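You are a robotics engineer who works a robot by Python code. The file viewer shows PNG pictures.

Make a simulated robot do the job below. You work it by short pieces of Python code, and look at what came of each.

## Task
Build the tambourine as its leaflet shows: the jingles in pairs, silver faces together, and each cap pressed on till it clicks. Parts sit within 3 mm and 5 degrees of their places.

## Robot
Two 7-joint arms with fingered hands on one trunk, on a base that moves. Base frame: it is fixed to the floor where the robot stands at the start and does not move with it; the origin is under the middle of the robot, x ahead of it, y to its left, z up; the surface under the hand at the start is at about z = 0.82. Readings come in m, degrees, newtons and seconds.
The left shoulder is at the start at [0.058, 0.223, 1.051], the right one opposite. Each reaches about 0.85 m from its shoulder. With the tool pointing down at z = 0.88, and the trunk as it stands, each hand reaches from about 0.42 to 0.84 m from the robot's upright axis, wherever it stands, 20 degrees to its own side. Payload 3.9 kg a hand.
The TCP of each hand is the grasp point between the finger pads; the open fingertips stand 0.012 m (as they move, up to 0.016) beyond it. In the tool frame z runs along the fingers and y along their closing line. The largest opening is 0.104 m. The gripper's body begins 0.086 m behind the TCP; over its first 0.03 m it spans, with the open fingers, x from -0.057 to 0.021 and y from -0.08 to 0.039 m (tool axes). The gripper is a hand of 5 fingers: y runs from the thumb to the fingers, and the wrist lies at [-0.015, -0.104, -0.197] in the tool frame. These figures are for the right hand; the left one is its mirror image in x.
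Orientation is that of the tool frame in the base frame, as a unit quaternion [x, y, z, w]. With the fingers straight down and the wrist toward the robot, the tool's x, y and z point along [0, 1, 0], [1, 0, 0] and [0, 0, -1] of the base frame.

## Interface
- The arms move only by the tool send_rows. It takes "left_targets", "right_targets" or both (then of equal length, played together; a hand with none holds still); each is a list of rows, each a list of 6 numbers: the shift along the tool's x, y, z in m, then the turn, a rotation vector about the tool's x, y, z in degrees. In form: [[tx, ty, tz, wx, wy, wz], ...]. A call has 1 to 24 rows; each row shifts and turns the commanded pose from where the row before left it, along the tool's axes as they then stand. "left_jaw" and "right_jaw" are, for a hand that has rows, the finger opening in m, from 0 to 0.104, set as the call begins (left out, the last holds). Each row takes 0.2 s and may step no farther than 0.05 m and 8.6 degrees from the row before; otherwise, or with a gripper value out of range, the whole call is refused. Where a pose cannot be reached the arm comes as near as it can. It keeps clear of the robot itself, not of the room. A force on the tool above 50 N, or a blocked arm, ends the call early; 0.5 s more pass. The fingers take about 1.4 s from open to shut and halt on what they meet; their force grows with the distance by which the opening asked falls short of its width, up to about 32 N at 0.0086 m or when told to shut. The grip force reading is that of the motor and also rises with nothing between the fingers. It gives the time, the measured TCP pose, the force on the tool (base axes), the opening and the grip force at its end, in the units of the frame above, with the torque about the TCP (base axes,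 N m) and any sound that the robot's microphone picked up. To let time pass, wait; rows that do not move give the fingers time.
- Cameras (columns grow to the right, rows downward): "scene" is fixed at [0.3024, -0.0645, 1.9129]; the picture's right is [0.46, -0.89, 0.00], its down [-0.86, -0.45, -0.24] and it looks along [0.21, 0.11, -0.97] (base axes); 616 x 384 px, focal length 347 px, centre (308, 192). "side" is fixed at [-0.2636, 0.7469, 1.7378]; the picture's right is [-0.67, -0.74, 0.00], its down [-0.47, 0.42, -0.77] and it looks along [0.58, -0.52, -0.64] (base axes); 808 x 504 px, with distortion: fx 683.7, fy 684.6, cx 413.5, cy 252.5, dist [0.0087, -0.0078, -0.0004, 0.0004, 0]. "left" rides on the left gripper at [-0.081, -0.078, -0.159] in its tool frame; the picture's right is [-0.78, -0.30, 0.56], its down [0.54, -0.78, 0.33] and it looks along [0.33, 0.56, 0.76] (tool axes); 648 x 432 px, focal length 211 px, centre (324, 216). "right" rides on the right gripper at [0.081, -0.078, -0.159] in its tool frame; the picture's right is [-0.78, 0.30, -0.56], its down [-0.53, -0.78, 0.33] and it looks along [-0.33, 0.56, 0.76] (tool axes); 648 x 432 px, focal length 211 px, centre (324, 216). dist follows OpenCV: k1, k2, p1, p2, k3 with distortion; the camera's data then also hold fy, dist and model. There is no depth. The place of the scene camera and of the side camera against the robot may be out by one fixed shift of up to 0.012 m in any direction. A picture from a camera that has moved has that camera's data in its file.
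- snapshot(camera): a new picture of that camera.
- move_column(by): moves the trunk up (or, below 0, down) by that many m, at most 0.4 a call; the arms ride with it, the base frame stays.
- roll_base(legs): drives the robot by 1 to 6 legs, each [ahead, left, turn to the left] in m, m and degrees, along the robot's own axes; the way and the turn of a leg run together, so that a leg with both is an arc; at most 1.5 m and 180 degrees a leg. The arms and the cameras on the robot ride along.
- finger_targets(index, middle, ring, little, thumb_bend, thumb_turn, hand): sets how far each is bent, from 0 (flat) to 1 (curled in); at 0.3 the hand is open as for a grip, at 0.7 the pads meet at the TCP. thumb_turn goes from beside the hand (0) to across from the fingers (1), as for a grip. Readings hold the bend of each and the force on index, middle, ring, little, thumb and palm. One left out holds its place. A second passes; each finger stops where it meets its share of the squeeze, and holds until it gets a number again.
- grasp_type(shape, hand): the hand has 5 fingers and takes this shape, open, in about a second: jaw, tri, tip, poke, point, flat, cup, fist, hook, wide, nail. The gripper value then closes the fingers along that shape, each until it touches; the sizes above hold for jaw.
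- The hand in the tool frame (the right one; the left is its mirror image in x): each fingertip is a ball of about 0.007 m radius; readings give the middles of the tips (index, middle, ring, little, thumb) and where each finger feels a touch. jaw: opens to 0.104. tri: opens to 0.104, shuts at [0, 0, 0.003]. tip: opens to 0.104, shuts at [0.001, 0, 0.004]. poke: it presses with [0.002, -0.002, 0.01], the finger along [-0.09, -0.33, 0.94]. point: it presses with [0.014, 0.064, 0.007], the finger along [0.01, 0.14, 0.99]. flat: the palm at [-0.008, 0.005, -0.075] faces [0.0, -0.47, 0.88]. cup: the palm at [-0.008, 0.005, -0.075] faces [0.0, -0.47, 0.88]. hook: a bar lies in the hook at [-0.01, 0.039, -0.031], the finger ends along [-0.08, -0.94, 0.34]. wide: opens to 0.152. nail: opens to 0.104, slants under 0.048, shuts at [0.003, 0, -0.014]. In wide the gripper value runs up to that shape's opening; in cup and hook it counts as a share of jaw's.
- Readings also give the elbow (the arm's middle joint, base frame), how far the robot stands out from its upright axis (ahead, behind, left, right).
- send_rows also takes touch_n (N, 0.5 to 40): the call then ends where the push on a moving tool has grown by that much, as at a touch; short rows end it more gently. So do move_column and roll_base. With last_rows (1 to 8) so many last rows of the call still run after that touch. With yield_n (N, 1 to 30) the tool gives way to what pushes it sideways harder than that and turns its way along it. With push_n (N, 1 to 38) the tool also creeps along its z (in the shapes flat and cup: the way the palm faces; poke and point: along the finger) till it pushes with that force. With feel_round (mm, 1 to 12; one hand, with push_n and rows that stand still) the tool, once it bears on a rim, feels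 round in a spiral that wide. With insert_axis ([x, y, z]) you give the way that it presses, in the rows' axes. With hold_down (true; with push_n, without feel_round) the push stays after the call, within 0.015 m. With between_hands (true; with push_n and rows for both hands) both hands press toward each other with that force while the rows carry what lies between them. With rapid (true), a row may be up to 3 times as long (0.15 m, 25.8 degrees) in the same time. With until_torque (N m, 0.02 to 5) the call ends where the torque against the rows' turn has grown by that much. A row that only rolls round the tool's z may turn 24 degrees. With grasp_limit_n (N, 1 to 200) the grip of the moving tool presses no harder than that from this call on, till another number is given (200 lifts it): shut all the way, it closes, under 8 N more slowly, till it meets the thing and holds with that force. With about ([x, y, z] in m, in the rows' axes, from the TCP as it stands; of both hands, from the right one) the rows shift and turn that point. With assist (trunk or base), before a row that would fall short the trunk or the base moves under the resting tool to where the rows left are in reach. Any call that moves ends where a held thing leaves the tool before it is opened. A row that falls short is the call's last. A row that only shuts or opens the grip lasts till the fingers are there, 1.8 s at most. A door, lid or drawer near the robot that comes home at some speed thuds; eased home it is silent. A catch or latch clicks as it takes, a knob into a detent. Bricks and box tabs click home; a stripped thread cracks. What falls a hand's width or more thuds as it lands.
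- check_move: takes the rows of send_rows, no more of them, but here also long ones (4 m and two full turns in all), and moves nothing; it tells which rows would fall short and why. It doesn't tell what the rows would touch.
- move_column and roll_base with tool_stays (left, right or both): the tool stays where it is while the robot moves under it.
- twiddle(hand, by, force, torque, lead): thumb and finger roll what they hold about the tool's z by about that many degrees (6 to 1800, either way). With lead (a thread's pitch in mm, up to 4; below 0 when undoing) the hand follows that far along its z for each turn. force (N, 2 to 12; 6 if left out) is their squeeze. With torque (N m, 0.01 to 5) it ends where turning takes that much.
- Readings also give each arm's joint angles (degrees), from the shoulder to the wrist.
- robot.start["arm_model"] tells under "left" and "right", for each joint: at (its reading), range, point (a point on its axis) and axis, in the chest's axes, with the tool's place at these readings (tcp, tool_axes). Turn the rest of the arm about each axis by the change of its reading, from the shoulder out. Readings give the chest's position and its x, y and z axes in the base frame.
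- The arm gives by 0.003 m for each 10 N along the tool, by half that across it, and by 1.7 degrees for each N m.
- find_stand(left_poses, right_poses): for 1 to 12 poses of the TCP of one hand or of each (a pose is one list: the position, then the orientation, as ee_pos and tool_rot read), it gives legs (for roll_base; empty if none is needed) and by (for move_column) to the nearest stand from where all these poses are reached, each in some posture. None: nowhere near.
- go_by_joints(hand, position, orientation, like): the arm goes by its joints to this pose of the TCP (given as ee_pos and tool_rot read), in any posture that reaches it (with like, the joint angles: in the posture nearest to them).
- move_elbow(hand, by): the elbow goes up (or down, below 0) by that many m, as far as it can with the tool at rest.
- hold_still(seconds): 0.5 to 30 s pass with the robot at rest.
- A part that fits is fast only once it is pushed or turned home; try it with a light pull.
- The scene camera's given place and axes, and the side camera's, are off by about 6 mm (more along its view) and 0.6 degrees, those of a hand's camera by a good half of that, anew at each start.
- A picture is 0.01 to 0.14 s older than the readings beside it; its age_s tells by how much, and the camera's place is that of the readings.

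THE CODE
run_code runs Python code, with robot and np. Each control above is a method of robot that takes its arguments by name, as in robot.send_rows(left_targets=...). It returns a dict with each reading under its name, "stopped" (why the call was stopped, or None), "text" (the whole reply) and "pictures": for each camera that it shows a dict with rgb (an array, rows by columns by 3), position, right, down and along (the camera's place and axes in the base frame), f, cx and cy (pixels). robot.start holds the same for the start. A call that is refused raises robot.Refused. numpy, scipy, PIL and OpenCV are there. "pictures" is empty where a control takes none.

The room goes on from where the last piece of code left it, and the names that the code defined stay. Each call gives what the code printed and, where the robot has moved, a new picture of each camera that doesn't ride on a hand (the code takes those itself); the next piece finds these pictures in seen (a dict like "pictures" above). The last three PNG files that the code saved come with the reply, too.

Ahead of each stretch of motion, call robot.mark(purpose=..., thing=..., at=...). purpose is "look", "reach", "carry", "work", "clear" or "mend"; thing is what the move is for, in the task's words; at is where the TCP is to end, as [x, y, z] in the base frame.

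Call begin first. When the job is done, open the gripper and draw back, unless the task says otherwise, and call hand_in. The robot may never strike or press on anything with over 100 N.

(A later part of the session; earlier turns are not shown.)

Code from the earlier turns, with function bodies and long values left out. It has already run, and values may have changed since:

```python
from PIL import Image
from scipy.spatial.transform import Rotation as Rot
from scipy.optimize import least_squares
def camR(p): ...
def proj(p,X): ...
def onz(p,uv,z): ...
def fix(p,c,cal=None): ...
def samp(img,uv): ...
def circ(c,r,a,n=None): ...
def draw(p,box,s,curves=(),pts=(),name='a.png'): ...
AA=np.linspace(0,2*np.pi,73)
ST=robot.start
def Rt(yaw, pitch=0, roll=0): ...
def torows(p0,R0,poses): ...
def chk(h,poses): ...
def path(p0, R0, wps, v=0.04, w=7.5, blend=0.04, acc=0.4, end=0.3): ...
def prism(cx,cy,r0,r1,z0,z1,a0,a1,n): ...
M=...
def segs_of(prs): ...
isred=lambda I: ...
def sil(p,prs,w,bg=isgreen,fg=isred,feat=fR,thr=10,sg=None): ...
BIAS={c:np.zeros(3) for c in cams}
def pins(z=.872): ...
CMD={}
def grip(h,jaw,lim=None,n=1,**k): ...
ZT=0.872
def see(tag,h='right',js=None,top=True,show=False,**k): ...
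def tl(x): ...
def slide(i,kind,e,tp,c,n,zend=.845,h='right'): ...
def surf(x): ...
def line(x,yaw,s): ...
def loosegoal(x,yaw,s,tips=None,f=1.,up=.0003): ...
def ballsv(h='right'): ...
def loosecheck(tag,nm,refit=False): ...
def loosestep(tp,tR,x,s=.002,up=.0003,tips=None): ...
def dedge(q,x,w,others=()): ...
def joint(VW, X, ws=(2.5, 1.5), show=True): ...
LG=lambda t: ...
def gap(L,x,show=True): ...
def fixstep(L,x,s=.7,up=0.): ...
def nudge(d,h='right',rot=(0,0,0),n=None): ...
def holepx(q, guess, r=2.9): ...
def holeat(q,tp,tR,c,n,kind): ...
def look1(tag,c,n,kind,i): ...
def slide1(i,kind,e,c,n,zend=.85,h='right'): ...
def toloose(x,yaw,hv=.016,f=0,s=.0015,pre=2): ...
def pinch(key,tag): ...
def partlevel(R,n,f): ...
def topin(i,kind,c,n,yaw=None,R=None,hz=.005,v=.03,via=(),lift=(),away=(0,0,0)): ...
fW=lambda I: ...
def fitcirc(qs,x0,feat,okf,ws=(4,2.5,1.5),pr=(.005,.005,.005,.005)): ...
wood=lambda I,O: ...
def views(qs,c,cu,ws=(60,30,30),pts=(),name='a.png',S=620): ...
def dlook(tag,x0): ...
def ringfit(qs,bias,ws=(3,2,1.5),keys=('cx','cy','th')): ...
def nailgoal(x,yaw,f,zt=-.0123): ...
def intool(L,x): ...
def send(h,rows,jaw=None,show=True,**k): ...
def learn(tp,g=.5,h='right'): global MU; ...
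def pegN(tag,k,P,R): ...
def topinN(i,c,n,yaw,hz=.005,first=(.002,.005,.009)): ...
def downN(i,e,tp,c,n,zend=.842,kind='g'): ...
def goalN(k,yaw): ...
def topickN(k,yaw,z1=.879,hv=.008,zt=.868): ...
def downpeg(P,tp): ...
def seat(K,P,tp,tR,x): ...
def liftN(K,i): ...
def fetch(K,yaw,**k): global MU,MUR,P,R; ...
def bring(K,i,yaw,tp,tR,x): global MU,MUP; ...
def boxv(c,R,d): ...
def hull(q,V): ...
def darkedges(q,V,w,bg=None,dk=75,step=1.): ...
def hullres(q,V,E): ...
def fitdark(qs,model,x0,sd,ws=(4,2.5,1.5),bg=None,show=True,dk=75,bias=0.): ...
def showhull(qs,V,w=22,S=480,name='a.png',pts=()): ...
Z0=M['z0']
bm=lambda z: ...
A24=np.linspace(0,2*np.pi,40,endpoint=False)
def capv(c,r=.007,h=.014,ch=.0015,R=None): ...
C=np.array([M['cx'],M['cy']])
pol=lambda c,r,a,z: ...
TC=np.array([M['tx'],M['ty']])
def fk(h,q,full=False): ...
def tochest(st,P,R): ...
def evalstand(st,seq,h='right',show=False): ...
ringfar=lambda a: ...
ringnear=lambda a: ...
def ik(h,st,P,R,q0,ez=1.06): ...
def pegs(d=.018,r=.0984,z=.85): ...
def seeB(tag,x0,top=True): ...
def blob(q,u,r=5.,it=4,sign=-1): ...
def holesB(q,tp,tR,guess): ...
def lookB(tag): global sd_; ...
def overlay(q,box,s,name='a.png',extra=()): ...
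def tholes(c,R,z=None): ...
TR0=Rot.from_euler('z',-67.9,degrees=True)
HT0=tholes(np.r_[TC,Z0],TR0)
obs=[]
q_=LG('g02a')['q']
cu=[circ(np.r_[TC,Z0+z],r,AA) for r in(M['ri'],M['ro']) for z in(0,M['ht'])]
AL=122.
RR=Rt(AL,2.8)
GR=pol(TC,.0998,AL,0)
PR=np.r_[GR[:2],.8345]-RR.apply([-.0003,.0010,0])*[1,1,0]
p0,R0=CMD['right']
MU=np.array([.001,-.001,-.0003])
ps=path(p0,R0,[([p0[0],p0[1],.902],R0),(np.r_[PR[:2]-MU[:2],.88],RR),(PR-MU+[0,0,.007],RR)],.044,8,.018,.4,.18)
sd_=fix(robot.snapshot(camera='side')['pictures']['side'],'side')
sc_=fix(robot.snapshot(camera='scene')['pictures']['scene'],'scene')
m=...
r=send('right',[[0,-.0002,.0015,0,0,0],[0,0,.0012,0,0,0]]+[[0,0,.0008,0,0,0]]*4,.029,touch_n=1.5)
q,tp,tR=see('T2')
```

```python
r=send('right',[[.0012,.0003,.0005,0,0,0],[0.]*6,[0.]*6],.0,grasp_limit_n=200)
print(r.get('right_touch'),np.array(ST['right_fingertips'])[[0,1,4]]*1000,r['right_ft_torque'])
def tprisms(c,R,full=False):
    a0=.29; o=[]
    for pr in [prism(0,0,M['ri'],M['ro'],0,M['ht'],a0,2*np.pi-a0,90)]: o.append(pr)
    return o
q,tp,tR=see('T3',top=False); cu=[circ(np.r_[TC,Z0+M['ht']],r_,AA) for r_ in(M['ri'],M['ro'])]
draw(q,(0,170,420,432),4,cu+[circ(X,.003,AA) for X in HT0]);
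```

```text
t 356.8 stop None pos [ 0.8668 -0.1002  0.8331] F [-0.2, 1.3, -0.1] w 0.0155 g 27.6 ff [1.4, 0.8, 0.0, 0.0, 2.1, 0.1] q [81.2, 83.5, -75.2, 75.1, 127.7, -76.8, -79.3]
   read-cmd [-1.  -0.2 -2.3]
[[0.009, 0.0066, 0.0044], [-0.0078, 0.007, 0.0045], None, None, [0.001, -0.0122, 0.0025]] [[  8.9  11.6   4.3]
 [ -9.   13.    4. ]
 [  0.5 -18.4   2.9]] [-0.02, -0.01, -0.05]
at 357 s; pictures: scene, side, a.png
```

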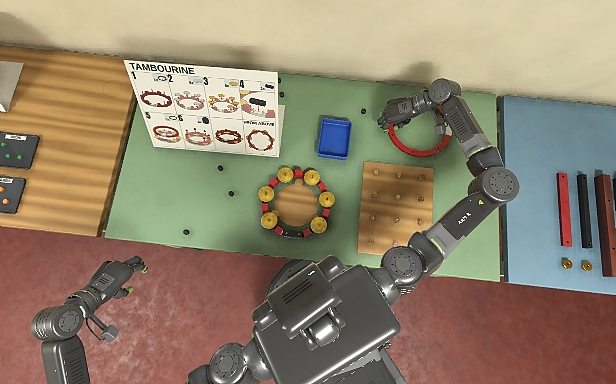

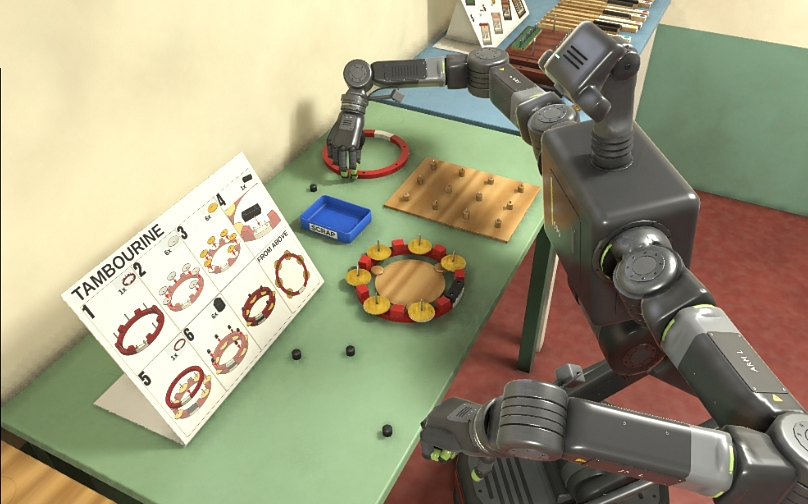

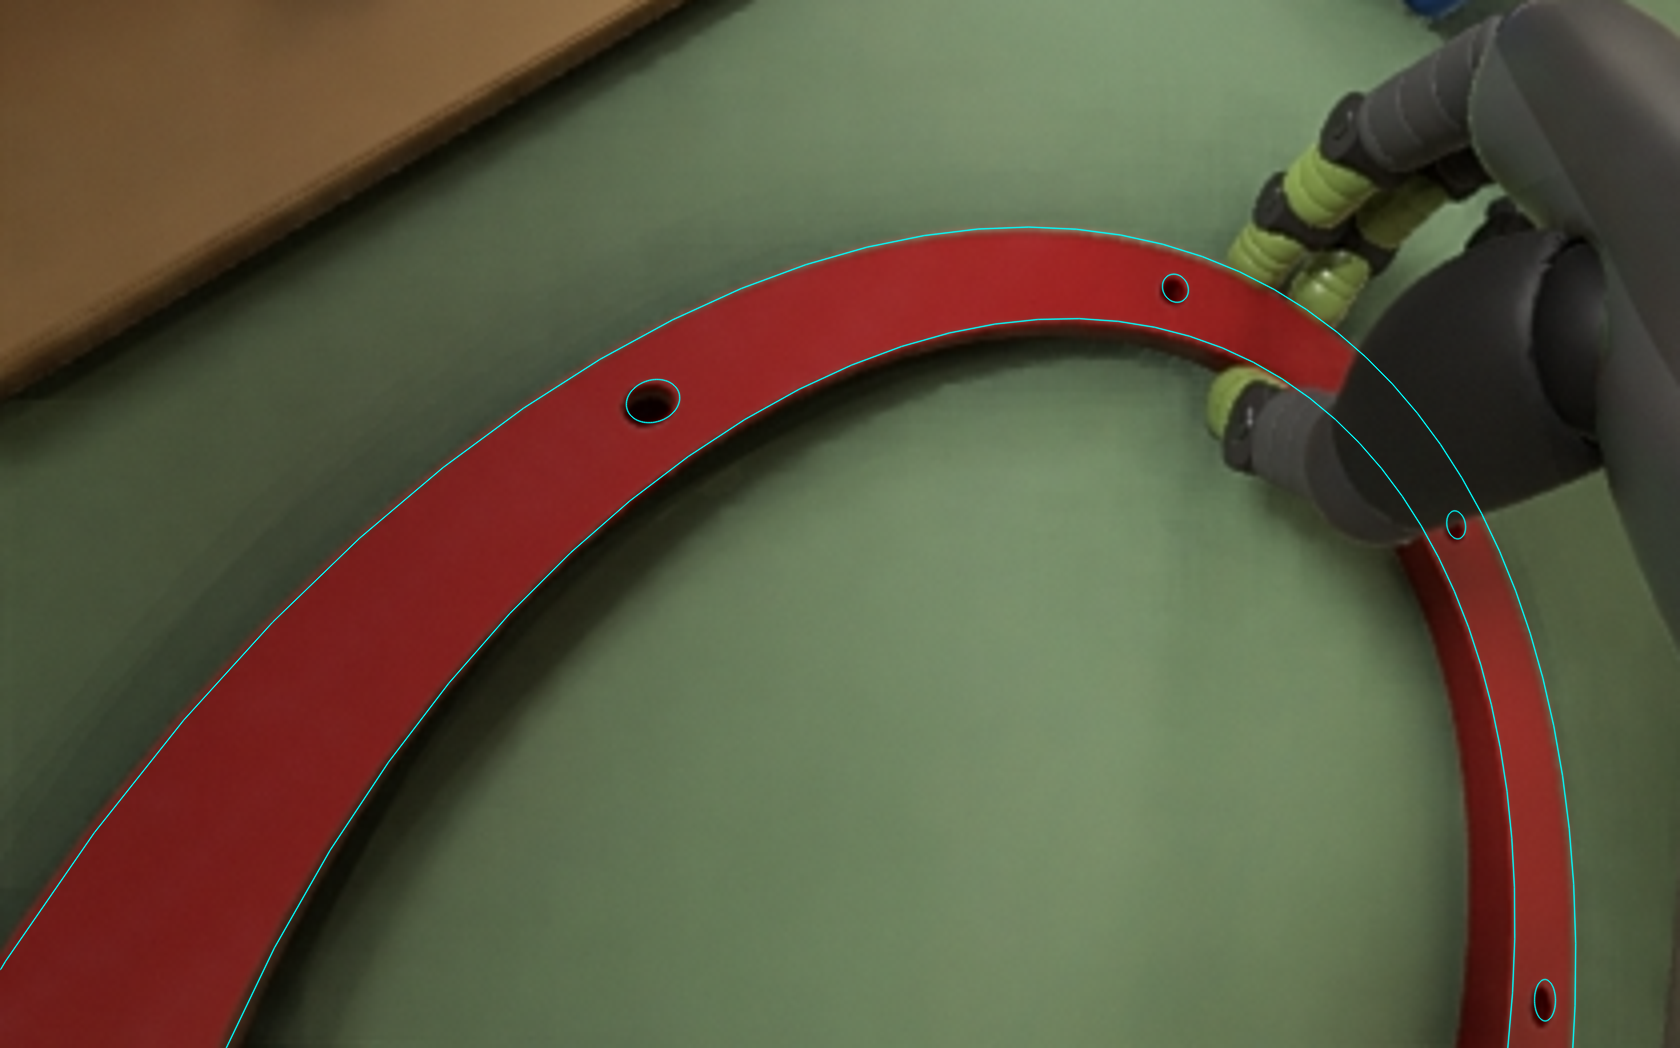

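```python
r=grip('right',.0,None,n=1); print(r['right_ft_torque'],r['right_bend'])
```

```text
t 357.6 stop None pos [ 0.8671 -0.1005  0.8327] F [-0.6, 0.3, -0.5] w 0.0117 g 32.1 ff [14.2, 16.3, 0.0, 0.0, 29.1, 0.1] q [81.2, 83.5, -75.2, 75.1, 127.8, -76.8, -79.4]
   read-cmd [-0.7 -0.5 -2.7]
   tips [0.006, 0.0124, 0.0031] [-0.0067, 0.0115, 0.0037] [0.001, -0.0152, 0.0019] [('right_touch', [[0.0053, 0.0081, 0.0023], [-0.0068, 0.0084, 0.0032], None, None, [0.0005, -0.0111, 0.0013]])]
[-0.03, -0.03, 0.02] [0.67, 0.67, 1.0, 1.0, 0.63, 1.0]
at 358 s; pictures: scene, side
```

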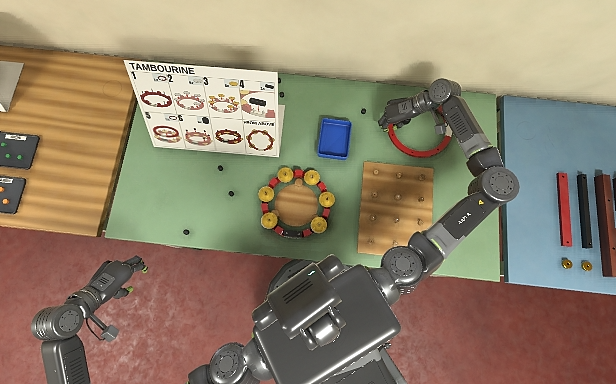

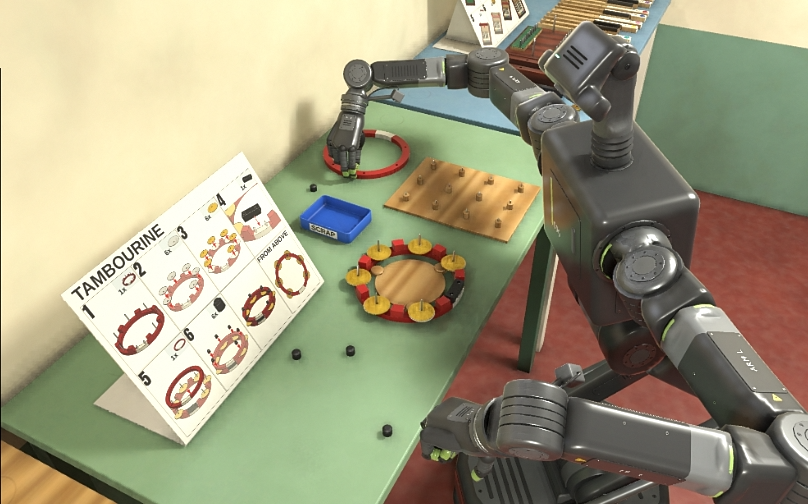

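```python
PR0=prism(0,0,M['ri'],M['ro'],0,.0113,.29,2*np.pi-.29,110); SG0=segs_of([PR0]); SM0=SG0.mean(1)
notred=lambda I:(I[:,0]<I[:,1]*1.45+4)&(I[:,1]>45)
def tpose(x): return x[:3],Rot.from_rotvec([x[3],x[4],0])*Rot.from_euler('z',x[5])
def tvec(c,R):
    n=R.apply([0,0,1]); ax=np.cross([0,0,1],n); s=np.linalg.norm(ax); rv_=ax/max(s,1e-12)*np.arcsin(s); return np.r_[c,rv_[:2],(Rot.from_rotvec(rv_).inv()*R).as_rotvec()[2]]
def topfit(vs,x0,ws=(4,2.5,1.5),sd=(.01,.01,.01,.1,.1,.1),show=True,hide=None):
    x=np.array(x0,float); x0=x.copy()
    for w in ws:
        c,R=tpose(x); prs=[tuple(c+R.apply(v) for v in PR0)]; E=[]; H=[]
        for q_,cam in vs:
            E.append(sil(q_,prs,w if cam in('left','right') else min(w,3),bg=notred)); h=[]
            if w<3:
                g=dict(q_); g['rgb']=np.repeat(q_['rgb'][...,:1],3,2)
                for i,X in enumerate(tholes(c,R,.0113)):
                    dd=(X-q_['position'])@camR(q_)[2]
                    if dd<.03: continue
                    u0=proj(q_,X)[0]; Hh,Ww=q_['rgb'].shape[:2]
                    if not(12<u0[0]<Ww-12 and 12<u0[1]<Hh-12): continue
                    cu=proj(q_,circ(X,.003,A24,x[3:5])); rr=np.linalg.norm(cu-u0,axis=1).max()
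                    ring=samp(q_['rgb'],proj(q_,circ(X,.0062,A24,x[3:5])))
                    if isred(ring).mean()<.93 or (hide and (cam,i+1) in hide): continue
                    try: u,a=blob(g,u0,r=max(1.7,rr*1.3))
                    except Exception: continue
                    if np.linalg.norm(u-u0)<w and samp(q_['rgb'],u[None])[0,0]<np.median(ring[:,0])*.8: h.append((i,u))
            H.append(h)
        def f(z):
            c,R=tpose(z); S=c+R.apply(SM0); Hs=tholes(c,R,.0113); e=[]
            for (q_,cam),(i,p_,n),h in zip(vs,E,H):
                if len(i): e.append((((proj(q_,S[i])-p_)*n).sum(1)+BIAS[cam][2]+.1)/.35)
                for j,u in h: e+= [(proj(q_,Hs[j])[0]-u)/.25]*2
            e=np.concatenate(e); return np.r_[np.sign(e)*np.sqrt(2*(np.sqrt(1+e*e)-1))*.6,(z-x0)/sd]
        s=least_squares(f,x,x_scale=[.001]*3+[.01]*3); x=s.x
    sg=np.sqrt(np.diag(np.linalg.inv(s.jac.T@s.jac)))
    if show: print('top',np.round(x[:3],4),'tilt',np.round(np.degrees(x[3:5]),2),'yaw',round(np.degrees(x[5]),2),[(len(e[0]),[j+1 for j,_ in h]) for e,h in zip(E,H)],'rms',round(np.std(s.fun[:-6])*.35/.6,2),'sd',np.round(sg[:3]*1000,1),np.round(np.degrees(sg[3:]),2))
    return x
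def topcurves(x):
    c,R=tpose(x); return [circ(c+R.apply([0,0,.0113]),r_,AA,x[3:5]) for r_ in(M['ri'],M['ro'])]+[circ(X,.003,AA,x[3:5]) for X in tholes(c,R,.0113)]
def fixed():
    return fix(robot.snapshot(camera='side')['pictures']['side'],'side'),fix(robot.snapshot(camera='scene')['pictures']['scene'],'scene')
def tintool(x,tp,tR):
    c,R=tpose(x); ci=tR.inv().apply(c-tp); Ri=tR.inv()*R; print('  in tool',np.round(ci*1000,1),'normal',np.round(Ri.apply([0,0,1]),4),'white at',round(np.degrees(np.arctan2(*Ri.apply([1,0,0])[1::-1])),2)); return ci,Ri
q,tp,tR=see('T4',top=False); xT=topfit([(q,'right')],np.r_[TC,Z0,0,0,np.radians(-67.9)]); ci0,Ri0=tintool(xT,tp,tR)
p0,R0=CMD['right']
robot.mark(purpose='carry',thing='top ring onto the pins',at=[float(v) for v in pol(C,.1,AL-89.9,.861)])
r=send('right',torows(p0,R0,[(p0+[0,0,z],R0) for z in np.cumsum([.001,.002,.003,.005,.006,.005,.003])]))
print(r.get('right_touch'),r['right_ft_torque'])
q,tp,tR=see('T5',top=False); x=topfit([(q,'right')],tvec(tp+tR.apply(ci0),tR*Ri0),ws=(9,6,4,2.5,1.5)); ci,Ri=tintool(x,tp,tR)
sd_,sc_=fixed(); x2=topfit([(sd_,'side'),(sc_,'scene')],x)
draw(q,(0,170,420,432),4,topcurves(x)); draw(sd_,(300,100,430,200),9,topcurves(x2),name='b.png');
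```

```text
top [ 0.9201 -0.1864  0.8232] tilt [ 0.3  -0.06] yaw -67.89 [(72, [])] rms 0.19 sd [0.3 0.2 0.7] [0.52 0.38 5.73]
  in tool [   1.2 -100.     3.9] normal [ 0.0029  0.0439 -0.999 ] white at -80.01
t 359.4 stop None pos [ 0.8691 -0.0999  0.8585] F [-0.5, -0.2, -0.5] w 0.0108 g 31.9 ff [13.2, 18.4, 0.0, 0.1, 30.5, 0.1] q [83.4, 83.5, -73.0, 74.9, 126.5, -80.1, -76.8]
   read-cmd [ 1.3  0.1 -1.9]
[[0.0077, 0.0069, 0.0027], [-0.0047, 0.0077, 0.0035], None, None, [0.0021, -0.0106, 0.0019]] [0.05, 0.03, 0.02]
top [ 0.9173 -0.1866  0.8383] tilt [5.47 1.41] yaw -67.4 [(95, [])] rms 0.29 sd [0.2 0.3 0.5] [0.51 0.32 5.73]
  in tool [  5.8 -99.6  14.1] normal [ 0.0304 -0.0457 -0.9985] white at -80.62
code201:5: RuntimeWarning: invalid value encountered in divide
  u=np.array([(X[m]*w).sum(),(Y[m]*w).sum()])/w.sum()
numpy/_core/fromnumeric.py:3860: RuntimeWarning: Mean of empty slice.
  return _methods._mean(a, axis=axis, dtype=dtype,
numpy/_core/_methods.py:144: RuntimeWarning: invalid value encountered in scalar divide
  ret = ret.dtype.type(ret / rcount)
top [ 0.9181 -0.1879  0.8408] tilt [3.98 2.35] yaw -70.94 [(147, [3, 4, 5, 6]), (130, [4, 5, 6])] rms 0.27 sd [0.3 0.3 0.3] [0.15 0.17 0.26]
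at 359 s; pictures: scene, side, a.png, b.png
```

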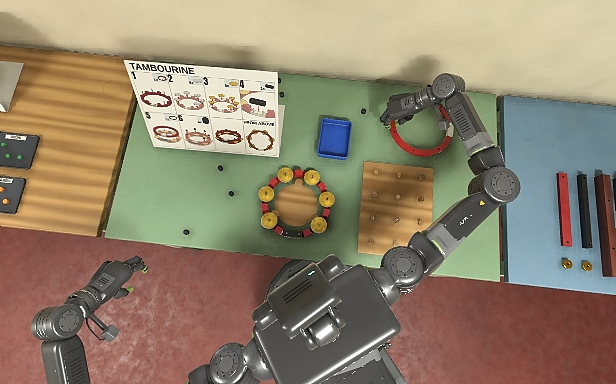

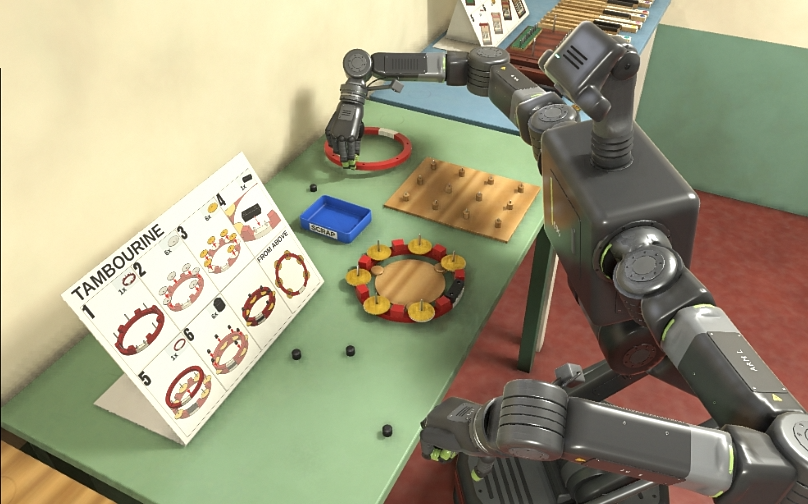

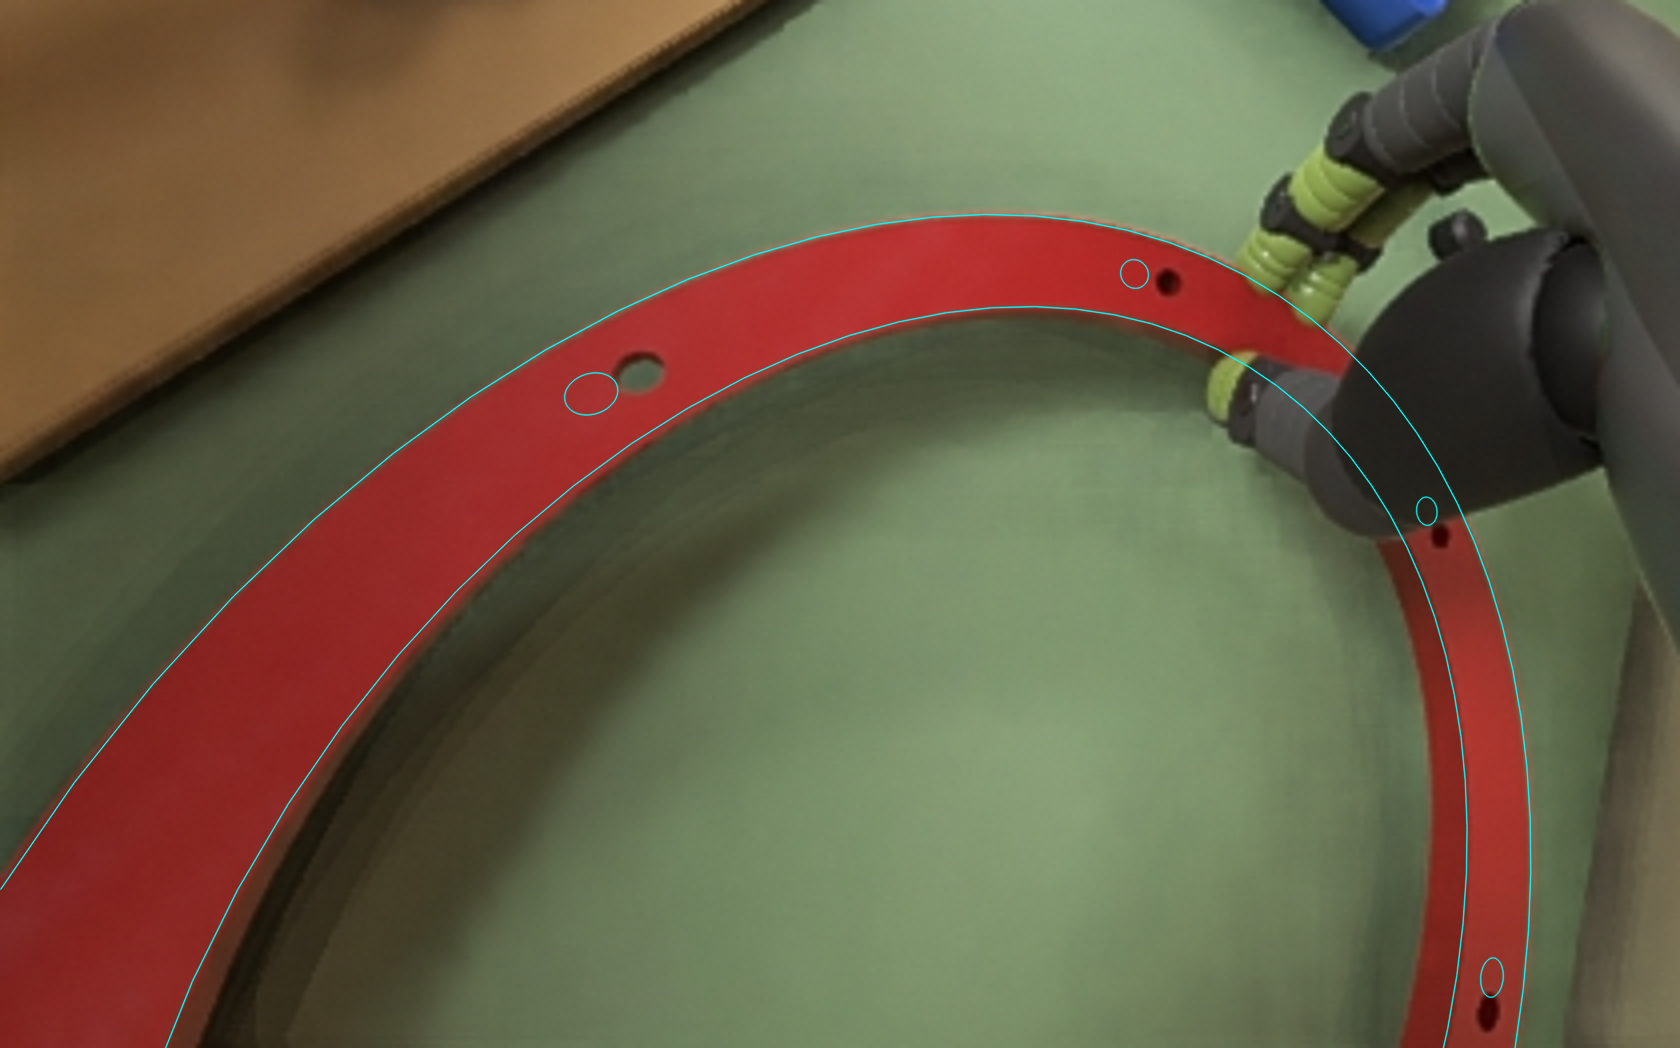

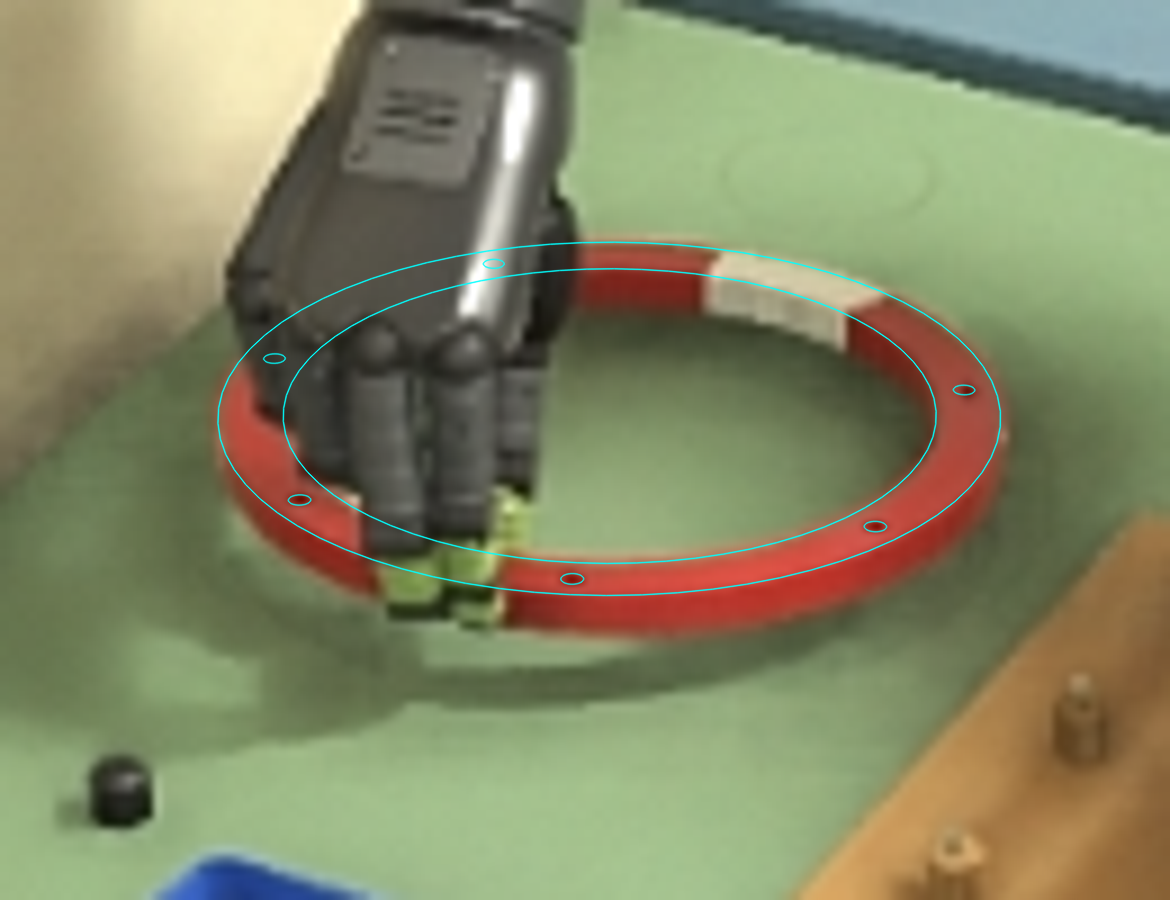

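```python
x=topfit([(q,'right')],np.r_[x[:5],x2[5]],ws=(3,2.9,2,1.5)); ci,Ri=tintool(x,tp,tR)
x3=topfit([(q,'right'),(sd_,'side'),(sc_,'scene')],x,ws=(2.9,2,1.5)); ci3,Ri3=tintool(x3,tp,tR)
draw(q,(0,170,420,432),4,topcurves(x))
def tool_for(c,R,ci,Ri): Rt_=R*Ri.inv(); return np.asarray(c)-Rt_.apply(ci),Rt_
C=np.array([M['cx'],M['cy']]); RF=Rot.from_euler('z',M['th'])
c0,Rc0=tpose(x3); MU=np.array([.0012,-.0005,0.])
off0=tp-CMD['right'][0]; print(off0*1000)
Rlev=Rot.from_euler('z',x3[5])
ring_ps=path(c0,Rc0,[(np.r_[c0[:2]+[-.01,.005],.897],Rlev),(np.r_[C,.897],RF),(np.r_[C,.884],RF)],.034,6.,.03,.25,.15)
N=len(ring_ps); ps=[]
for j,(c_,R_) in enumerate(ring_ps):
    P_,Rr_=tool_for(c_,R_,ci3,Ri3); f=min(1,(j+1)/(N*.7)); ps.append((P_-(off0*(1-f)+MU*f),Rr_))
# keep the small gap between commanded and seen orientation
dR=tR.inv()*CMD['right'][1]; ps=[(a,b*dR) for a,b in ps]
rows=torows(*CMD['right'],ps); print(N,max(np.linalg.norm(w[:3]) for w in rows),max(np.linalg.norm(w[3:]) for w in rows),ps[-1][0],np.round(np.array(rows)[:4],4))
print(chk('right',ps[::2]+[ps[-1]]).split('\n')[0]); print(chk('right',ps[::3]+[ps[-1],(ps[-1][0]-[0,0,.034],ps[-1][1])]).split('\n')[0])
```

```text
top [ 0.9177 -0.1868  0.839 ] tilt [5.44 2.09] yaw -71.04 [(94, [4, 5])] rms 0.29 sd [0.2 0.2 0.4] [0.45 0.22 0.19]
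  in tool [   5.6 -100.    13.5] normal [ 0.02   -0.0515 -0.9985] white at -76.94
top [ 0.9181 -0.1873  0.8409] tilt [4.17 2.4 ] yaw -70.83 [(89, [4, 5]), (148, [3, 4, 5, 6]), (134, [4, 5, 6])] rms 0.33 sd [0.1 0.1 0.1] [0.12 0.09 0.12]
  in tool [   5.5 -100.5   11.5] normal [ 0.0036 -0.0355 -0.9994] white at -77.11
[ 2.0225  0.2278 -3.1943]
21 0.027350520048261884 5.907660952334993 [0.5748 0.1125 0.8919] [[ 0.0008  0.0019 -0.0067  0.703   0.0249  0.0012]
 [ 0.0016  0.0036 -0.0136  1.406   0.0498  0.0024]
 [ 0.0049  0.0093 -0.0181  2.3951  0.0848  0.0041]
 [ 0.0029  0.022  -0.0088  0.2851  0.186   5.4158]]
every row is in reach
every row is in reach
at 359 s; pictures: scene, side, a.png
```

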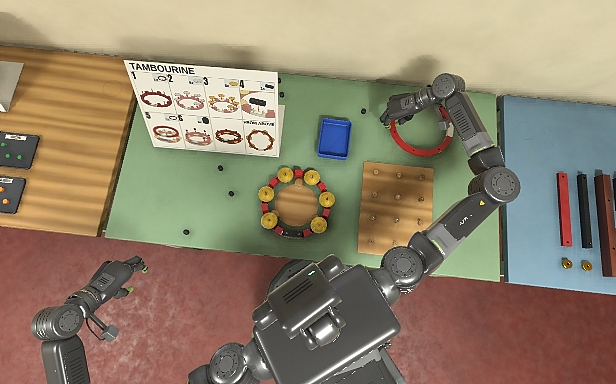

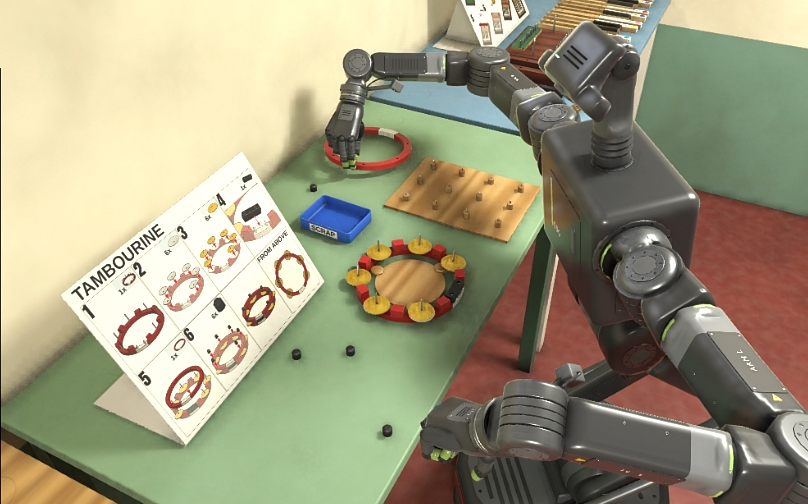

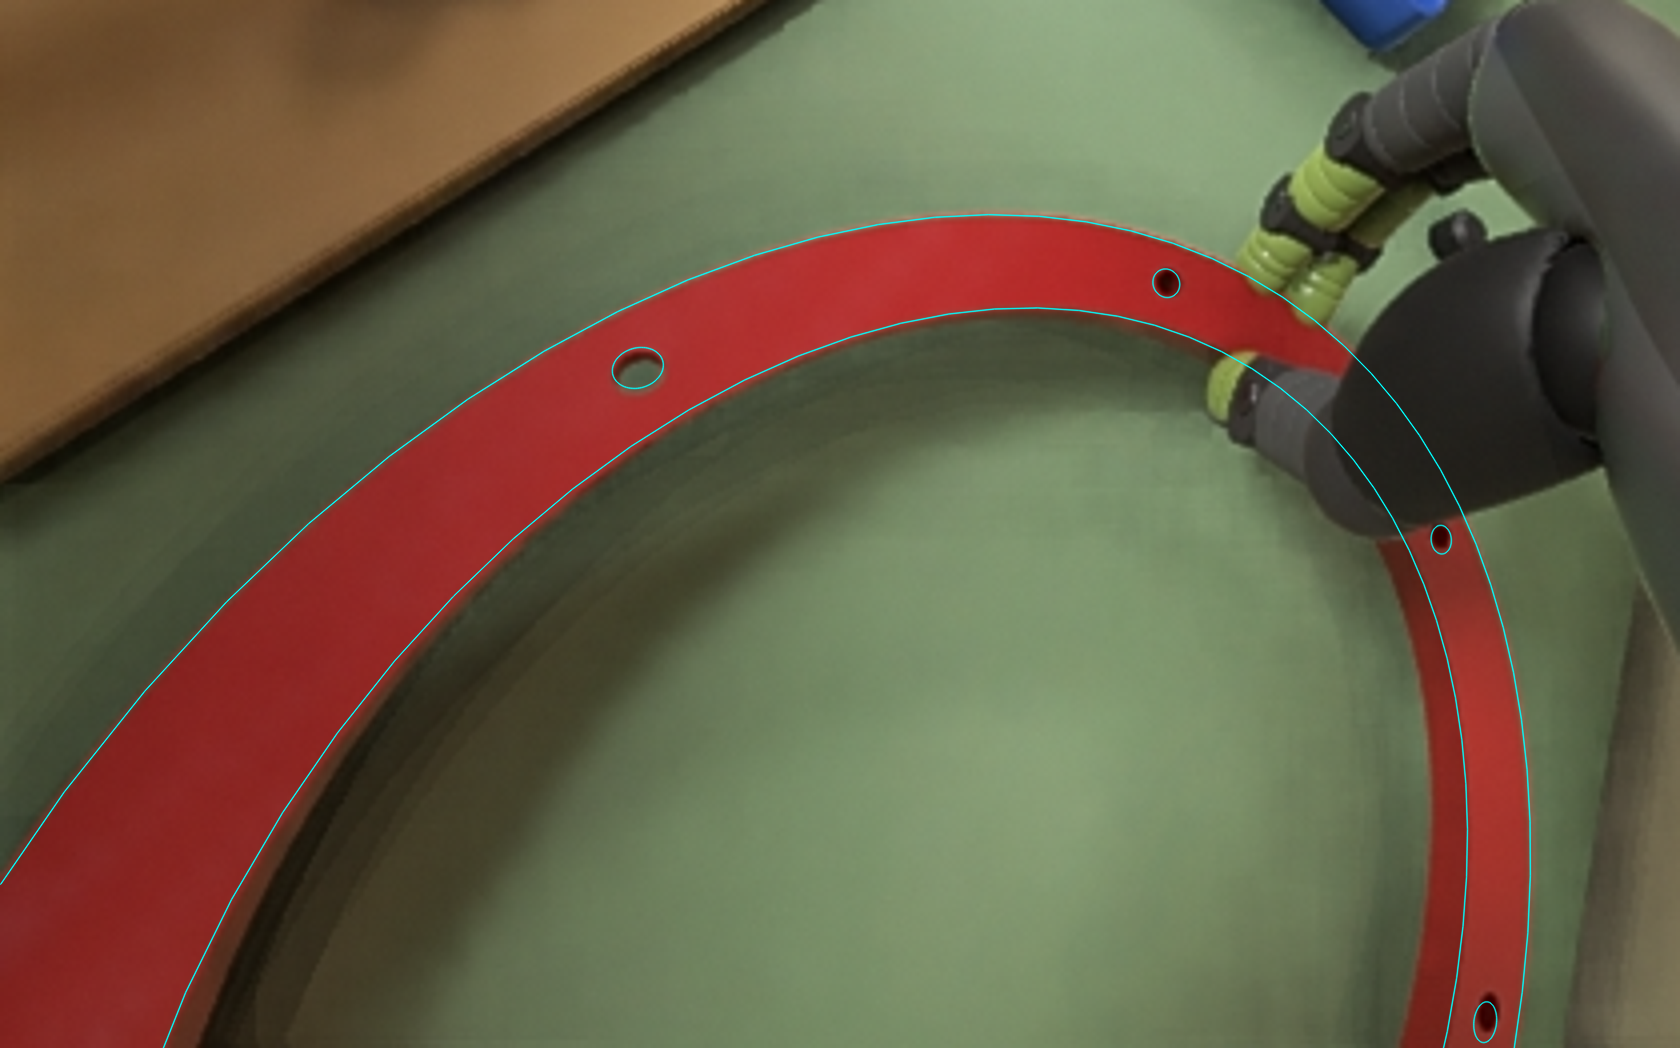

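```python
ring_ps=path(c0,Rc0,[(np.r_[c0[:2]+[-.01,.005],.899],Rlev),(np.r_[C,.893],RF)],.034,6.,.03,.25,.15)
N=len(ring_ps); ps=[]
for j,(c_,R_) in enumerate(ring_ps):
    P_,Rr_=tool_for(c_,R_,ci3,Ri3); f=min(1,(j+1)/(N*.7)); ps.append((P_-(off0*(1-f)+MU*f),Rr_*dR))
r=send('right',torows(*CMD['right'],ps)); print(r.get('right_touch'),r['right_ft_torque'])
def lookT(tag,ci,Ri,ws=(6,4,2.9,2,1.5),left=False):
    global sd_,sc_
    q,tp,tR=see(tag,top=False,show=True); sd_,sc_=fixed(); x0=tvec(tp+tR.apply(ci),tR*Ri)
    x=topfit([(q,'right'),(sd_,'side'),(sc_,'scene')],x0,ws=ws); ci,Ri=tintool(x,tp,tR)
    c,R=tpose(x); E=tholes(c,R,0)-pins(ZT); print('  holes-pins',np.round(E*1000,1).tolist(),'yaw err',round(np.degrees(x[5]-M['th']),2),'vis-cmd',np.round((tp-CMD['right'][0])*1000,1))
    overlay(q,(0,170,420,432),4,'a.png',topcurves(x)); overlay(sd_,(340,205,480,330),9,'b.png',topcurves(x)); overlay(sc_,(250,155,345,250),12,'c.png',topcurves(x)); return q,tp,tR,x,ci,Ri,E
q,tp,tR,x,ci,Ri,E=lookT('T6',ci3,Ri3)
```

```text
t 364.1 stop None pos [0.5742 0.1123 0.8976] F [-0.3, 0.7, -0.3] w 0.0103 g 32.1 ff [13.5, 13.5, 0.0, 0.0, 28.0, 0.1] q [101.9, 40.0, -84.2, 124.6, 61.8, -103.8, 101.3]
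   read-cmd [-0.6 -0.2 -3.3]
[[0.01, 0.008, 0.0042], [-0.0137, 0.0057, 0.0027], None, None, [0.0, -0.0112, 0.002]] [0.02, -0.08, -0.07]
locate n 34 rms 0.17 {'ring': 34} cam shift [ 0.1 -0.6  1. ] turn [-0.1  -0.01  0.01]
top [0.4876 0.0602 0.8919] tilt [-0.25  0.15] yaw -158.65 [(83, []), (168, [1, 2, 4, 5, 6]), (204, [6])] rms 0.36 sd [0.1 0.1 0.1] [0.13 0.12 0.2 ]
  in tool [   8.1 -100.2   10.3] normal [-0.0008 -0.0347 -0.9994] white at -76.1
  holes-pins [[-4.2, 2.1, 20.4], [-4.0, 0.8, 20.1], [-2.8, 0.1, 19.7], [-1.6, 0.6, 19.4], [-1.2, 1.9, 19.5], [-2.0, 3.1, 19.9]] yaw err -0.89 vis-cmd [-0.4 -0.9 -2.7]
at 364 s; pictures: scene, side, a.png, b.png, c.png
```

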